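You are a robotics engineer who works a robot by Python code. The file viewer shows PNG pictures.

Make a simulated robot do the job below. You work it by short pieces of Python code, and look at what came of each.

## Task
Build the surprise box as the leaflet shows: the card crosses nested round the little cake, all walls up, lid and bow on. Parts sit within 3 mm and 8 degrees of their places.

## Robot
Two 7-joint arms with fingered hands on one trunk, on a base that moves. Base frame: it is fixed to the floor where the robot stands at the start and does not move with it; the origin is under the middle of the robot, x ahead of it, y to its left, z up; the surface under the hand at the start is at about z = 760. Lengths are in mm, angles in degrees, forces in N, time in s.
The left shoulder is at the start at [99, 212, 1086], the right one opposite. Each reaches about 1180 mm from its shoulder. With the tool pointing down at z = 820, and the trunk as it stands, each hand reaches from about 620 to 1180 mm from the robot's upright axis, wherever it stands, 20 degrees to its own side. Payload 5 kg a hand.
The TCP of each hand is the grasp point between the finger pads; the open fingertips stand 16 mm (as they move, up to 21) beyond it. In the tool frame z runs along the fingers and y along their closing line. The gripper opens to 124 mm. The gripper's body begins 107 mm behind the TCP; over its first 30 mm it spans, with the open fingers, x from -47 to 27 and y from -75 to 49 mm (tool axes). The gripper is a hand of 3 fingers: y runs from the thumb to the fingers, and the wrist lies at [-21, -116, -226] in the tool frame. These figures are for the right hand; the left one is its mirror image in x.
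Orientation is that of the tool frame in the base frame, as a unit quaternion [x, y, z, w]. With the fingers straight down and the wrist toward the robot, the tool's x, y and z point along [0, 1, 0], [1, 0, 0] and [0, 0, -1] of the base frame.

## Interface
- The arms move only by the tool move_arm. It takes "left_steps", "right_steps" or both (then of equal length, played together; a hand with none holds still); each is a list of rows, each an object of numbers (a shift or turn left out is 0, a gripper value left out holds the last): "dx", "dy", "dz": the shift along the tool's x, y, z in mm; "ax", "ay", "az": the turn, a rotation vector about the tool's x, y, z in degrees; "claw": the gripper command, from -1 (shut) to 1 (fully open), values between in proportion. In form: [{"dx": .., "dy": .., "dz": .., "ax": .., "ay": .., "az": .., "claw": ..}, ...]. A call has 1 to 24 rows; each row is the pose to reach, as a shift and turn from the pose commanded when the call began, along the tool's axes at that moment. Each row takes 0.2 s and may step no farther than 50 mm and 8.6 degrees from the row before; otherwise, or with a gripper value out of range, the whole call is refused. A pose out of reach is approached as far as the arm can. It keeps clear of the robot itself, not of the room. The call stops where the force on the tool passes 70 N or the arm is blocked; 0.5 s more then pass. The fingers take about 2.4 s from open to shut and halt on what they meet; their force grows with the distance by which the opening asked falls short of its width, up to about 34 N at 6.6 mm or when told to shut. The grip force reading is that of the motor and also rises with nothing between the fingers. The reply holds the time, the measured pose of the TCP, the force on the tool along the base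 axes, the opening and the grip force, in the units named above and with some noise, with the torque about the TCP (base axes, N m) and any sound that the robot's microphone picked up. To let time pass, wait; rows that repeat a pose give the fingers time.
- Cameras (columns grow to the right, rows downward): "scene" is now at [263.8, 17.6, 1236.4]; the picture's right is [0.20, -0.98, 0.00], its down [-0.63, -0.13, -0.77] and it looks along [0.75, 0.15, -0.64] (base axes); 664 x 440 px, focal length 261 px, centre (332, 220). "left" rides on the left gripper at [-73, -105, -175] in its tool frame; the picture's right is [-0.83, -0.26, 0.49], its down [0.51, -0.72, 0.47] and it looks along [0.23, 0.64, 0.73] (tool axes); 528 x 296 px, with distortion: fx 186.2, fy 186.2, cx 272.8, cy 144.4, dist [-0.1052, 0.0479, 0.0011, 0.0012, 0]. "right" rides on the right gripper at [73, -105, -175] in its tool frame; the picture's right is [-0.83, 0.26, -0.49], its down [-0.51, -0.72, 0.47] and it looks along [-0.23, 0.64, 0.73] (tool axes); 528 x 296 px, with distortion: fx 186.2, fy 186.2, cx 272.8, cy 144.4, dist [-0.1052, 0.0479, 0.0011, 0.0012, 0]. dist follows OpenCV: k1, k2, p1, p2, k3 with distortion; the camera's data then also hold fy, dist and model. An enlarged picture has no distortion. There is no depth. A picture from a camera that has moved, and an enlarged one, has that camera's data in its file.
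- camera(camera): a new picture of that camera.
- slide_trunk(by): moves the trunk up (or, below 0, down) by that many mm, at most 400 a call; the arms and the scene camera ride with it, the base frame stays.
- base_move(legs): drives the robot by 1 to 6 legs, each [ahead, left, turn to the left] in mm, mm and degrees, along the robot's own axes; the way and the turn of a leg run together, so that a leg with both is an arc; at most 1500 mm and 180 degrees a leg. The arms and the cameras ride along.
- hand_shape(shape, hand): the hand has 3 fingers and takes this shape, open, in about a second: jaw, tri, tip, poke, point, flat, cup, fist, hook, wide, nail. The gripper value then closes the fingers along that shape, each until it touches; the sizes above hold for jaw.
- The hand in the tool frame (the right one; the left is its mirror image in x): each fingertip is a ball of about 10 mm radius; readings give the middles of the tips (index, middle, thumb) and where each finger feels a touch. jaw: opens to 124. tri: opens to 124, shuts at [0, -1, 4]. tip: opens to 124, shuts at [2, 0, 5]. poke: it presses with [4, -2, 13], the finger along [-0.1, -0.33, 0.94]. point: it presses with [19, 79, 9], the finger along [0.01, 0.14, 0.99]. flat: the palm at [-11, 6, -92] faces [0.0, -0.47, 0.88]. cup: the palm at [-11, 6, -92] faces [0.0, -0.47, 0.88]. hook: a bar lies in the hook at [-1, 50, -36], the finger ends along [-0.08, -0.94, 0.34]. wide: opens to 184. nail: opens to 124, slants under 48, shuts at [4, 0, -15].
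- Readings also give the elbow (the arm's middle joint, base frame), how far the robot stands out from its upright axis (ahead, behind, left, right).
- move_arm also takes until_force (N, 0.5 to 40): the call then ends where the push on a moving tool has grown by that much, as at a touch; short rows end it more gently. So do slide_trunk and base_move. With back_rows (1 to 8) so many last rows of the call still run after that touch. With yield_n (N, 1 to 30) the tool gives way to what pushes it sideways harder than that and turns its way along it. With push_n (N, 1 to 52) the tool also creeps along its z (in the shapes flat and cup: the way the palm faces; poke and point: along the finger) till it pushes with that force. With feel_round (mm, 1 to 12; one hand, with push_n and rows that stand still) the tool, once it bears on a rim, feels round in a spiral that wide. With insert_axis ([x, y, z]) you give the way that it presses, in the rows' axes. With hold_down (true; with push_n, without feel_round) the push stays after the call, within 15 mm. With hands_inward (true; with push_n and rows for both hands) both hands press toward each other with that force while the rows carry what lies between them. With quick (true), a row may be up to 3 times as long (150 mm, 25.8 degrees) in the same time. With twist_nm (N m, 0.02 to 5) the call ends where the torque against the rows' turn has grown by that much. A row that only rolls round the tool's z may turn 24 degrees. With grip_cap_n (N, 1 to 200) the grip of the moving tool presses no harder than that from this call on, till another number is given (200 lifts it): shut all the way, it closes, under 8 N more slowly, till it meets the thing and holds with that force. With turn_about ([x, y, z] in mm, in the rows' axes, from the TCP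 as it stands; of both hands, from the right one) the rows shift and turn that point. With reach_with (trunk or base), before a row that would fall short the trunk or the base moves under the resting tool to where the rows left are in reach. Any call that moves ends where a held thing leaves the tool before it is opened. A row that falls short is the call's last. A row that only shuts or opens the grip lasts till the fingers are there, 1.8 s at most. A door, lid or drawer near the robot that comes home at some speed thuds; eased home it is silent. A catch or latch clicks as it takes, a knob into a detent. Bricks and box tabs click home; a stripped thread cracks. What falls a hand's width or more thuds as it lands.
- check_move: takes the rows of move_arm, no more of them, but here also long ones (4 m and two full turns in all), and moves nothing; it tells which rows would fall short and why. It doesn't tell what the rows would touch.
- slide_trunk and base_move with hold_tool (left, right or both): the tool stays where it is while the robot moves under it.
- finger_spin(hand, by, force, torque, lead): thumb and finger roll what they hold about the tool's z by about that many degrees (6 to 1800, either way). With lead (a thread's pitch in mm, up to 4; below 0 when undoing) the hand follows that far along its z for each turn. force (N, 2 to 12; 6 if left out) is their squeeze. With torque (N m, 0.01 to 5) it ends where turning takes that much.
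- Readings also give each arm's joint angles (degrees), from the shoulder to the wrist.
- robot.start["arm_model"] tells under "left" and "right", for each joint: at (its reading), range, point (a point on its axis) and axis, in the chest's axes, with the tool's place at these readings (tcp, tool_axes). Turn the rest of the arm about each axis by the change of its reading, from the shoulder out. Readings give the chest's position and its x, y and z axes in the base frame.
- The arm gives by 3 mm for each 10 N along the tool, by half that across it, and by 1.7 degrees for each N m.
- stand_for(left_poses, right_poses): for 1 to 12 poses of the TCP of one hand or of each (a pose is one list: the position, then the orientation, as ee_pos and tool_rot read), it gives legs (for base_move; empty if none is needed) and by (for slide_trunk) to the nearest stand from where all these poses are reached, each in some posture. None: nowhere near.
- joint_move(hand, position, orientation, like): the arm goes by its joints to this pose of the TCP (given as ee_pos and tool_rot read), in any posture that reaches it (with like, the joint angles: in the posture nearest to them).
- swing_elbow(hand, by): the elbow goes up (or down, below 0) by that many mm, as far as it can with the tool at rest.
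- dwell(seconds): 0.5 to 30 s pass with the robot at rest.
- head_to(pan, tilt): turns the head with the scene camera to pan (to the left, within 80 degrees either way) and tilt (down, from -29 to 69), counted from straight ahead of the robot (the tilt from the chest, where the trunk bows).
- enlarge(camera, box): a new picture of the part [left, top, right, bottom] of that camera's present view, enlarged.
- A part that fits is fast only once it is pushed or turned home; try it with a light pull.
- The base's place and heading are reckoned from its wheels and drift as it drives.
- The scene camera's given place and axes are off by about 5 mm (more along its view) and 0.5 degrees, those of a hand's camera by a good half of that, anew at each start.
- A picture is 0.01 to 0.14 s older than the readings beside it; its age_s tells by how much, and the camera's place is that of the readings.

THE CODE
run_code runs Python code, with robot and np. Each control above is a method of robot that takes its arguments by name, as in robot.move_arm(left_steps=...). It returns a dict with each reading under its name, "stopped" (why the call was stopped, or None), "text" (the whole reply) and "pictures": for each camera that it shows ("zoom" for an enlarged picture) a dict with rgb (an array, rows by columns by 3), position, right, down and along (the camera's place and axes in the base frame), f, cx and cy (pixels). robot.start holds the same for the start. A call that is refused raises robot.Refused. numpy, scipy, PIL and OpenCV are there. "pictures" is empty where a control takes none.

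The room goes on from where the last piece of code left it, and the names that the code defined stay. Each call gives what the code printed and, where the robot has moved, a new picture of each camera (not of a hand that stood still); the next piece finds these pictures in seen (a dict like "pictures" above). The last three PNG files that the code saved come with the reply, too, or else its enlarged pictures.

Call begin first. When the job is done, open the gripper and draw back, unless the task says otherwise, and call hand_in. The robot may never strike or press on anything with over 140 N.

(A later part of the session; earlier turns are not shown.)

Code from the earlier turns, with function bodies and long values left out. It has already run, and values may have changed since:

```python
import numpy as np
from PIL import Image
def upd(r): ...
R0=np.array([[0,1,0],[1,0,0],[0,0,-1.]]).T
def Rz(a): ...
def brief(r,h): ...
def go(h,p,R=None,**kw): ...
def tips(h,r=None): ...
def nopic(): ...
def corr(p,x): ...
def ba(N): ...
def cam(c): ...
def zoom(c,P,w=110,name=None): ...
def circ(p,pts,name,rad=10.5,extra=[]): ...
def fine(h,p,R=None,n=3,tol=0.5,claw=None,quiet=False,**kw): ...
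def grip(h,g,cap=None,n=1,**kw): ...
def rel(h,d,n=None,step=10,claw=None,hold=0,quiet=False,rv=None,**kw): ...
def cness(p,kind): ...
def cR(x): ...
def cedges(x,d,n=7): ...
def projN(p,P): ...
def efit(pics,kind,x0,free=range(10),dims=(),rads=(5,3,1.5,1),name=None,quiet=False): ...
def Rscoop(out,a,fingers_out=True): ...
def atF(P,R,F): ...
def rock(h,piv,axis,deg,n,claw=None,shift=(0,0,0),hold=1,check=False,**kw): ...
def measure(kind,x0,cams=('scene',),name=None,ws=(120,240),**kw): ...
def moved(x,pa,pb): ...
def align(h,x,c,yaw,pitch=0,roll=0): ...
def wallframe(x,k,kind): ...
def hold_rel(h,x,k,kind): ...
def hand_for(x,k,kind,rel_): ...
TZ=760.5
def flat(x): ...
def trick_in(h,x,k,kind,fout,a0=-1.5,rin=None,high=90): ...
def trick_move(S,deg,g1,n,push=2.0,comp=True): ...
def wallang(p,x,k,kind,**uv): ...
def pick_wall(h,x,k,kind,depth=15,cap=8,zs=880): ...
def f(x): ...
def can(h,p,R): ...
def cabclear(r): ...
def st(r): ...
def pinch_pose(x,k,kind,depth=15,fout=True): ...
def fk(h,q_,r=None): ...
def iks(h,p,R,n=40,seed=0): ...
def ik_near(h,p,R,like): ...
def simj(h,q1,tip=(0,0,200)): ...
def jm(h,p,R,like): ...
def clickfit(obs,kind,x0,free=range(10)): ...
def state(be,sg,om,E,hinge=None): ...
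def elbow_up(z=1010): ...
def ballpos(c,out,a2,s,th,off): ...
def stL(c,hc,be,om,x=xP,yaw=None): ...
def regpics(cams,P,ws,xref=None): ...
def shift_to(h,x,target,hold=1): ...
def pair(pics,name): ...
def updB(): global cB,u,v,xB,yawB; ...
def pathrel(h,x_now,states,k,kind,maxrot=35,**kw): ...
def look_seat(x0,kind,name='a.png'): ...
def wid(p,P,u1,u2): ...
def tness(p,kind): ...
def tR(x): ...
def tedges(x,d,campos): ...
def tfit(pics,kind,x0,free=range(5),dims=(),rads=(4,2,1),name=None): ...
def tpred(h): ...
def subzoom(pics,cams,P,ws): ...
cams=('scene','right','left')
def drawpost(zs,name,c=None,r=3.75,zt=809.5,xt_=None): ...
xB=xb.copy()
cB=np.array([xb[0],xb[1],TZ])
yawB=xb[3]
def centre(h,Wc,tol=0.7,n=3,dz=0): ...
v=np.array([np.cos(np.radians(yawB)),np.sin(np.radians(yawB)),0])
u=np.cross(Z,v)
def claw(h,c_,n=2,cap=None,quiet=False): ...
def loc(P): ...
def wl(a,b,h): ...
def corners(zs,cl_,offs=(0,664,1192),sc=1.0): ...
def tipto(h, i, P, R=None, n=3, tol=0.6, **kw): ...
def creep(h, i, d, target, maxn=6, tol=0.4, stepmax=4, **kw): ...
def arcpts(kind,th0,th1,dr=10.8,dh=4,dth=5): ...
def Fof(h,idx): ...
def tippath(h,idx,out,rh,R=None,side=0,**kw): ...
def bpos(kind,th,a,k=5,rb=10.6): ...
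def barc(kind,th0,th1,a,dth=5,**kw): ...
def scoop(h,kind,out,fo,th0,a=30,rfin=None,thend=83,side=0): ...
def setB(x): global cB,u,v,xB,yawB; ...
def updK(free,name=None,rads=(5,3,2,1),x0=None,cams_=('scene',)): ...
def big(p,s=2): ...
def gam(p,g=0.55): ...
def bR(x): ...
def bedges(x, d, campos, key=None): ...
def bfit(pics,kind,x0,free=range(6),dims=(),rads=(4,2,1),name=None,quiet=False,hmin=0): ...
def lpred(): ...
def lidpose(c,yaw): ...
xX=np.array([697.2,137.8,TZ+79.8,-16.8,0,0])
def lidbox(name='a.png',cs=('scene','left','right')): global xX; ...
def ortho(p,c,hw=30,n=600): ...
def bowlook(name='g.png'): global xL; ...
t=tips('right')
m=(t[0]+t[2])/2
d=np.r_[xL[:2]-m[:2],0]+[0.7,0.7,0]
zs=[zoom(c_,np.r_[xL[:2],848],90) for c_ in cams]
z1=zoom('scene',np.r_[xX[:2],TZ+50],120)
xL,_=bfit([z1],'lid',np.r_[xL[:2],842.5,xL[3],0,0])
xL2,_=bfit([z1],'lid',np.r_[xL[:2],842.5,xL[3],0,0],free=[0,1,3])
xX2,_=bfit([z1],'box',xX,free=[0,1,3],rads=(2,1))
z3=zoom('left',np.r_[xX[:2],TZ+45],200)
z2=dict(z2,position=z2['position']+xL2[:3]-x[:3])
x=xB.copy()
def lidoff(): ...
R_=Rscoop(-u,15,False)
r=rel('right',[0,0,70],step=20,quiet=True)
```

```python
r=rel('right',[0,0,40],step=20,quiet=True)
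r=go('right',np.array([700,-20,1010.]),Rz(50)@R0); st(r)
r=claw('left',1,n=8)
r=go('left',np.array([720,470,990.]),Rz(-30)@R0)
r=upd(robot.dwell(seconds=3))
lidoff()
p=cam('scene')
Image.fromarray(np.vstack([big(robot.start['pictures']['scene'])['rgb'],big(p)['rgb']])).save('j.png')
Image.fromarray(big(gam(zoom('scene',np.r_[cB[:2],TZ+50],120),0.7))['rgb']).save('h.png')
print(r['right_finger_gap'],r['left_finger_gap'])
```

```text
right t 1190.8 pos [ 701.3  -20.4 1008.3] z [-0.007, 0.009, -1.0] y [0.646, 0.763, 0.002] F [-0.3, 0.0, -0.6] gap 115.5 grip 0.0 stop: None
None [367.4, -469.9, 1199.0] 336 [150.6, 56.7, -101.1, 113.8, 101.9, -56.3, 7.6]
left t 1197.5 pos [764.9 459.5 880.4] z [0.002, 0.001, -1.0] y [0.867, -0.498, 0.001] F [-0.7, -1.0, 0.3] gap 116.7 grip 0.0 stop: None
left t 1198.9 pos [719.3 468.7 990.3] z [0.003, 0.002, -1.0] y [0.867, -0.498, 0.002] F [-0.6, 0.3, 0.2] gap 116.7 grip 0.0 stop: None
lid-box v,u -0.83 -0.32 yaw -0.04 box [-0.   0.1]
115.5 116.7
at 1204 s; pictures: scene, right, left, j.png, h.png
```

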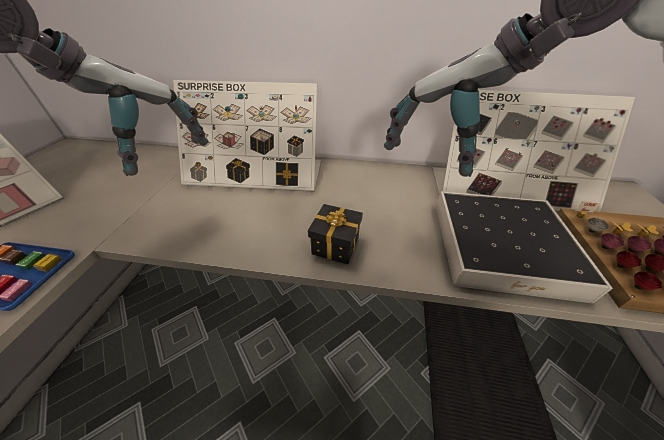

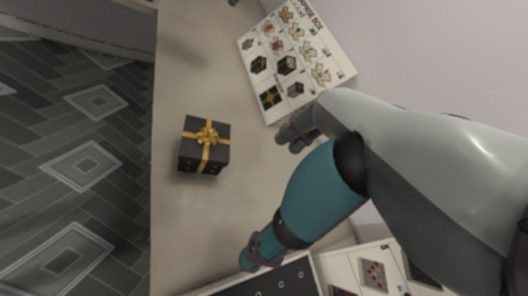

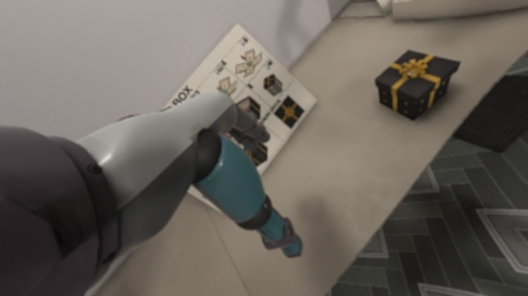

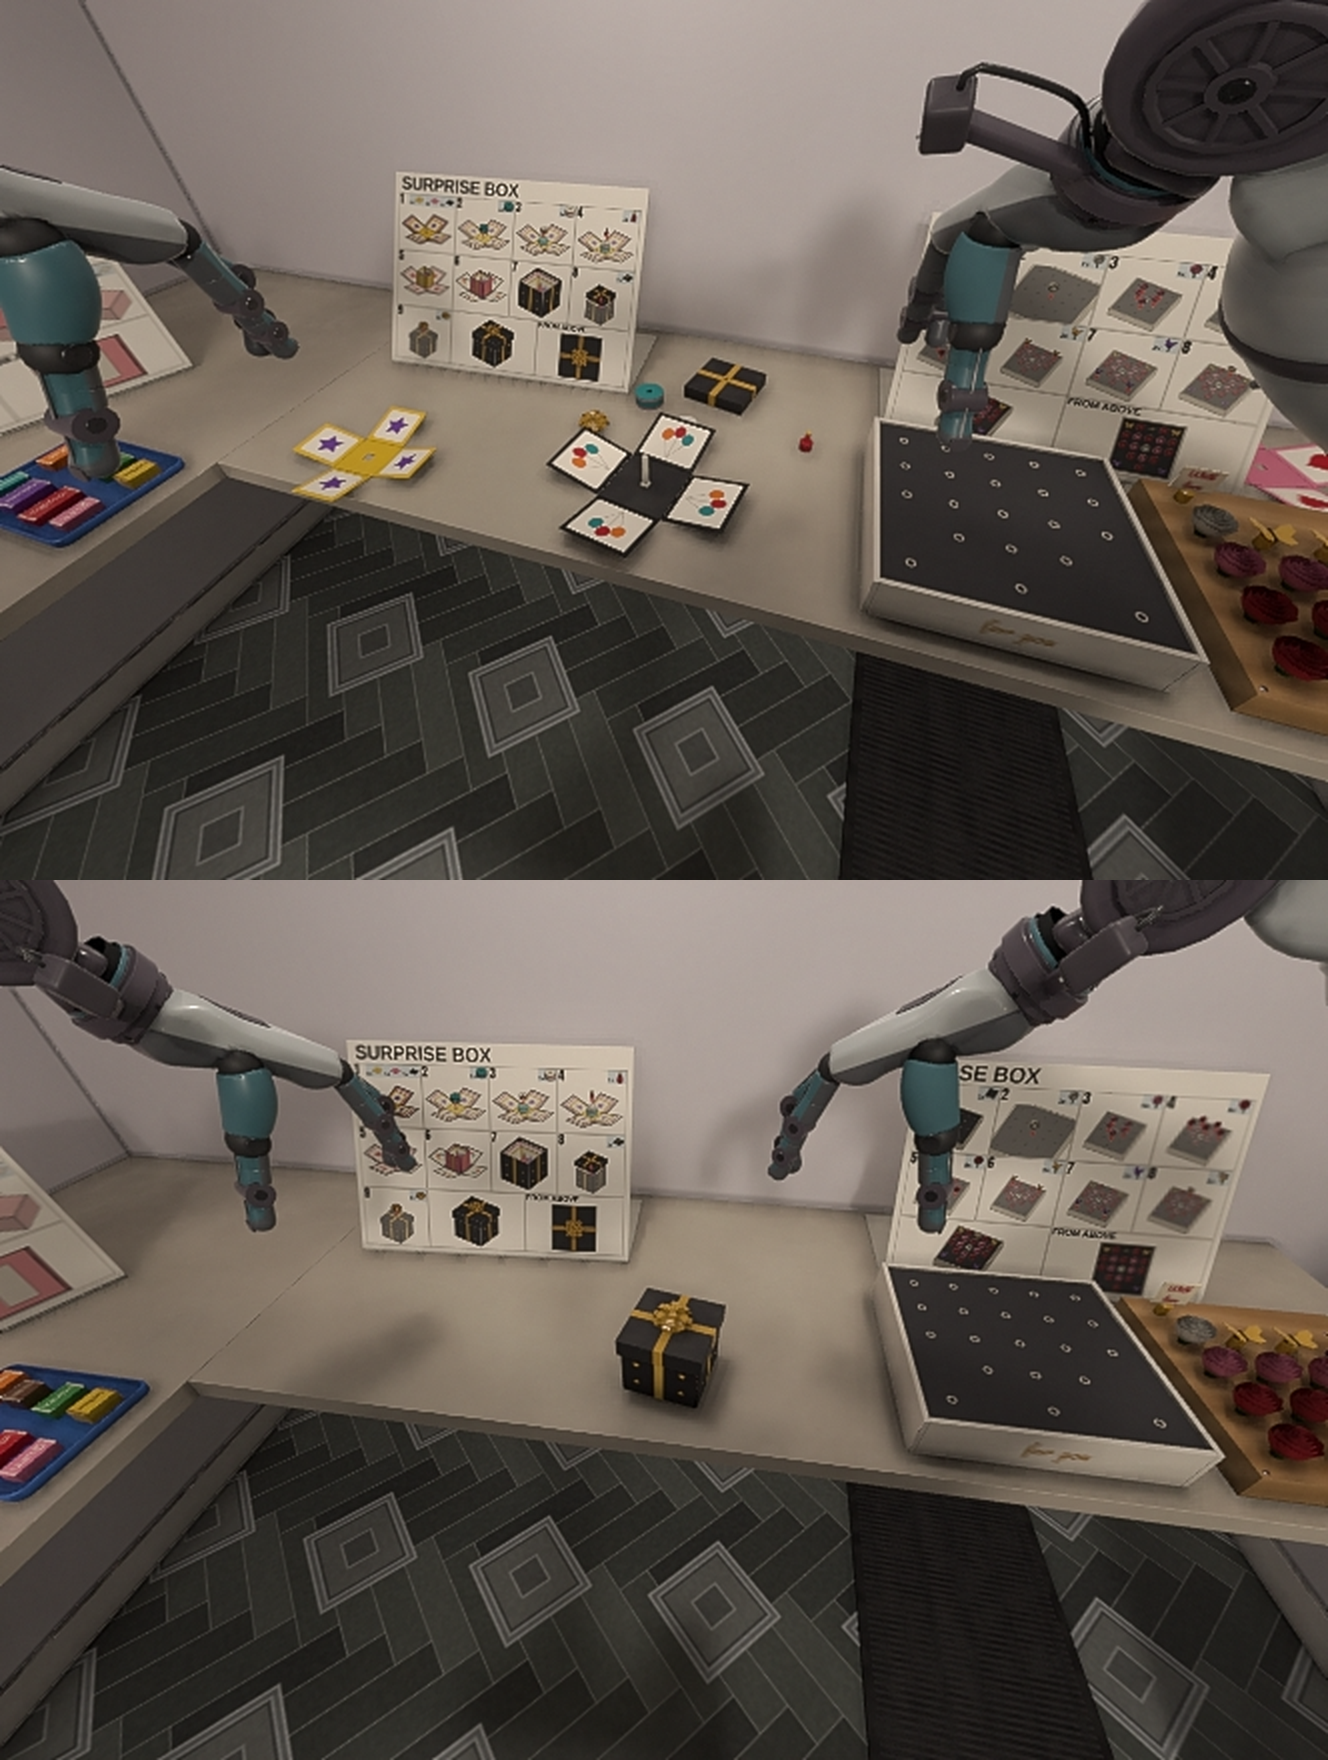

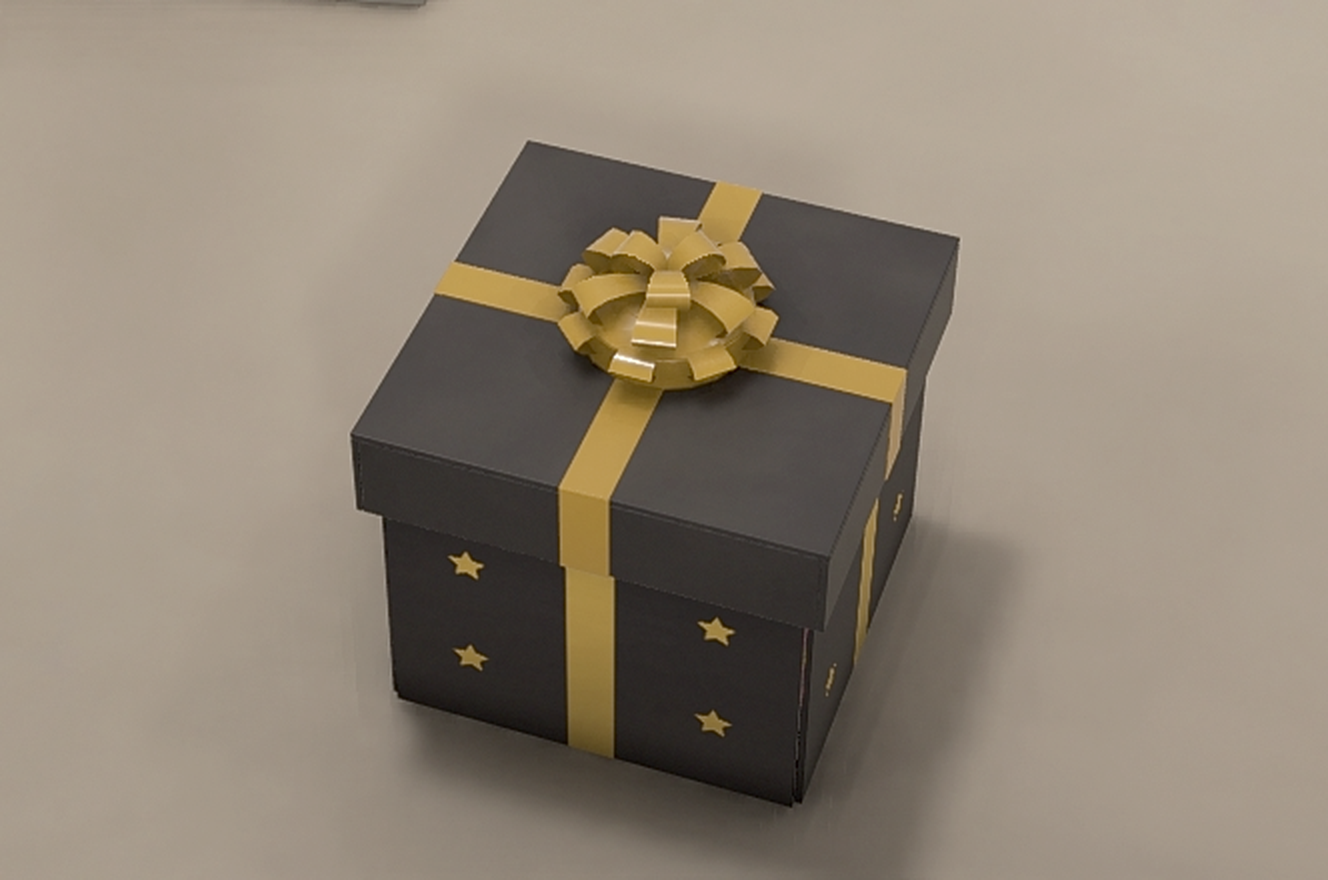

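Request:
hand_in()

```text
Handed in.
```

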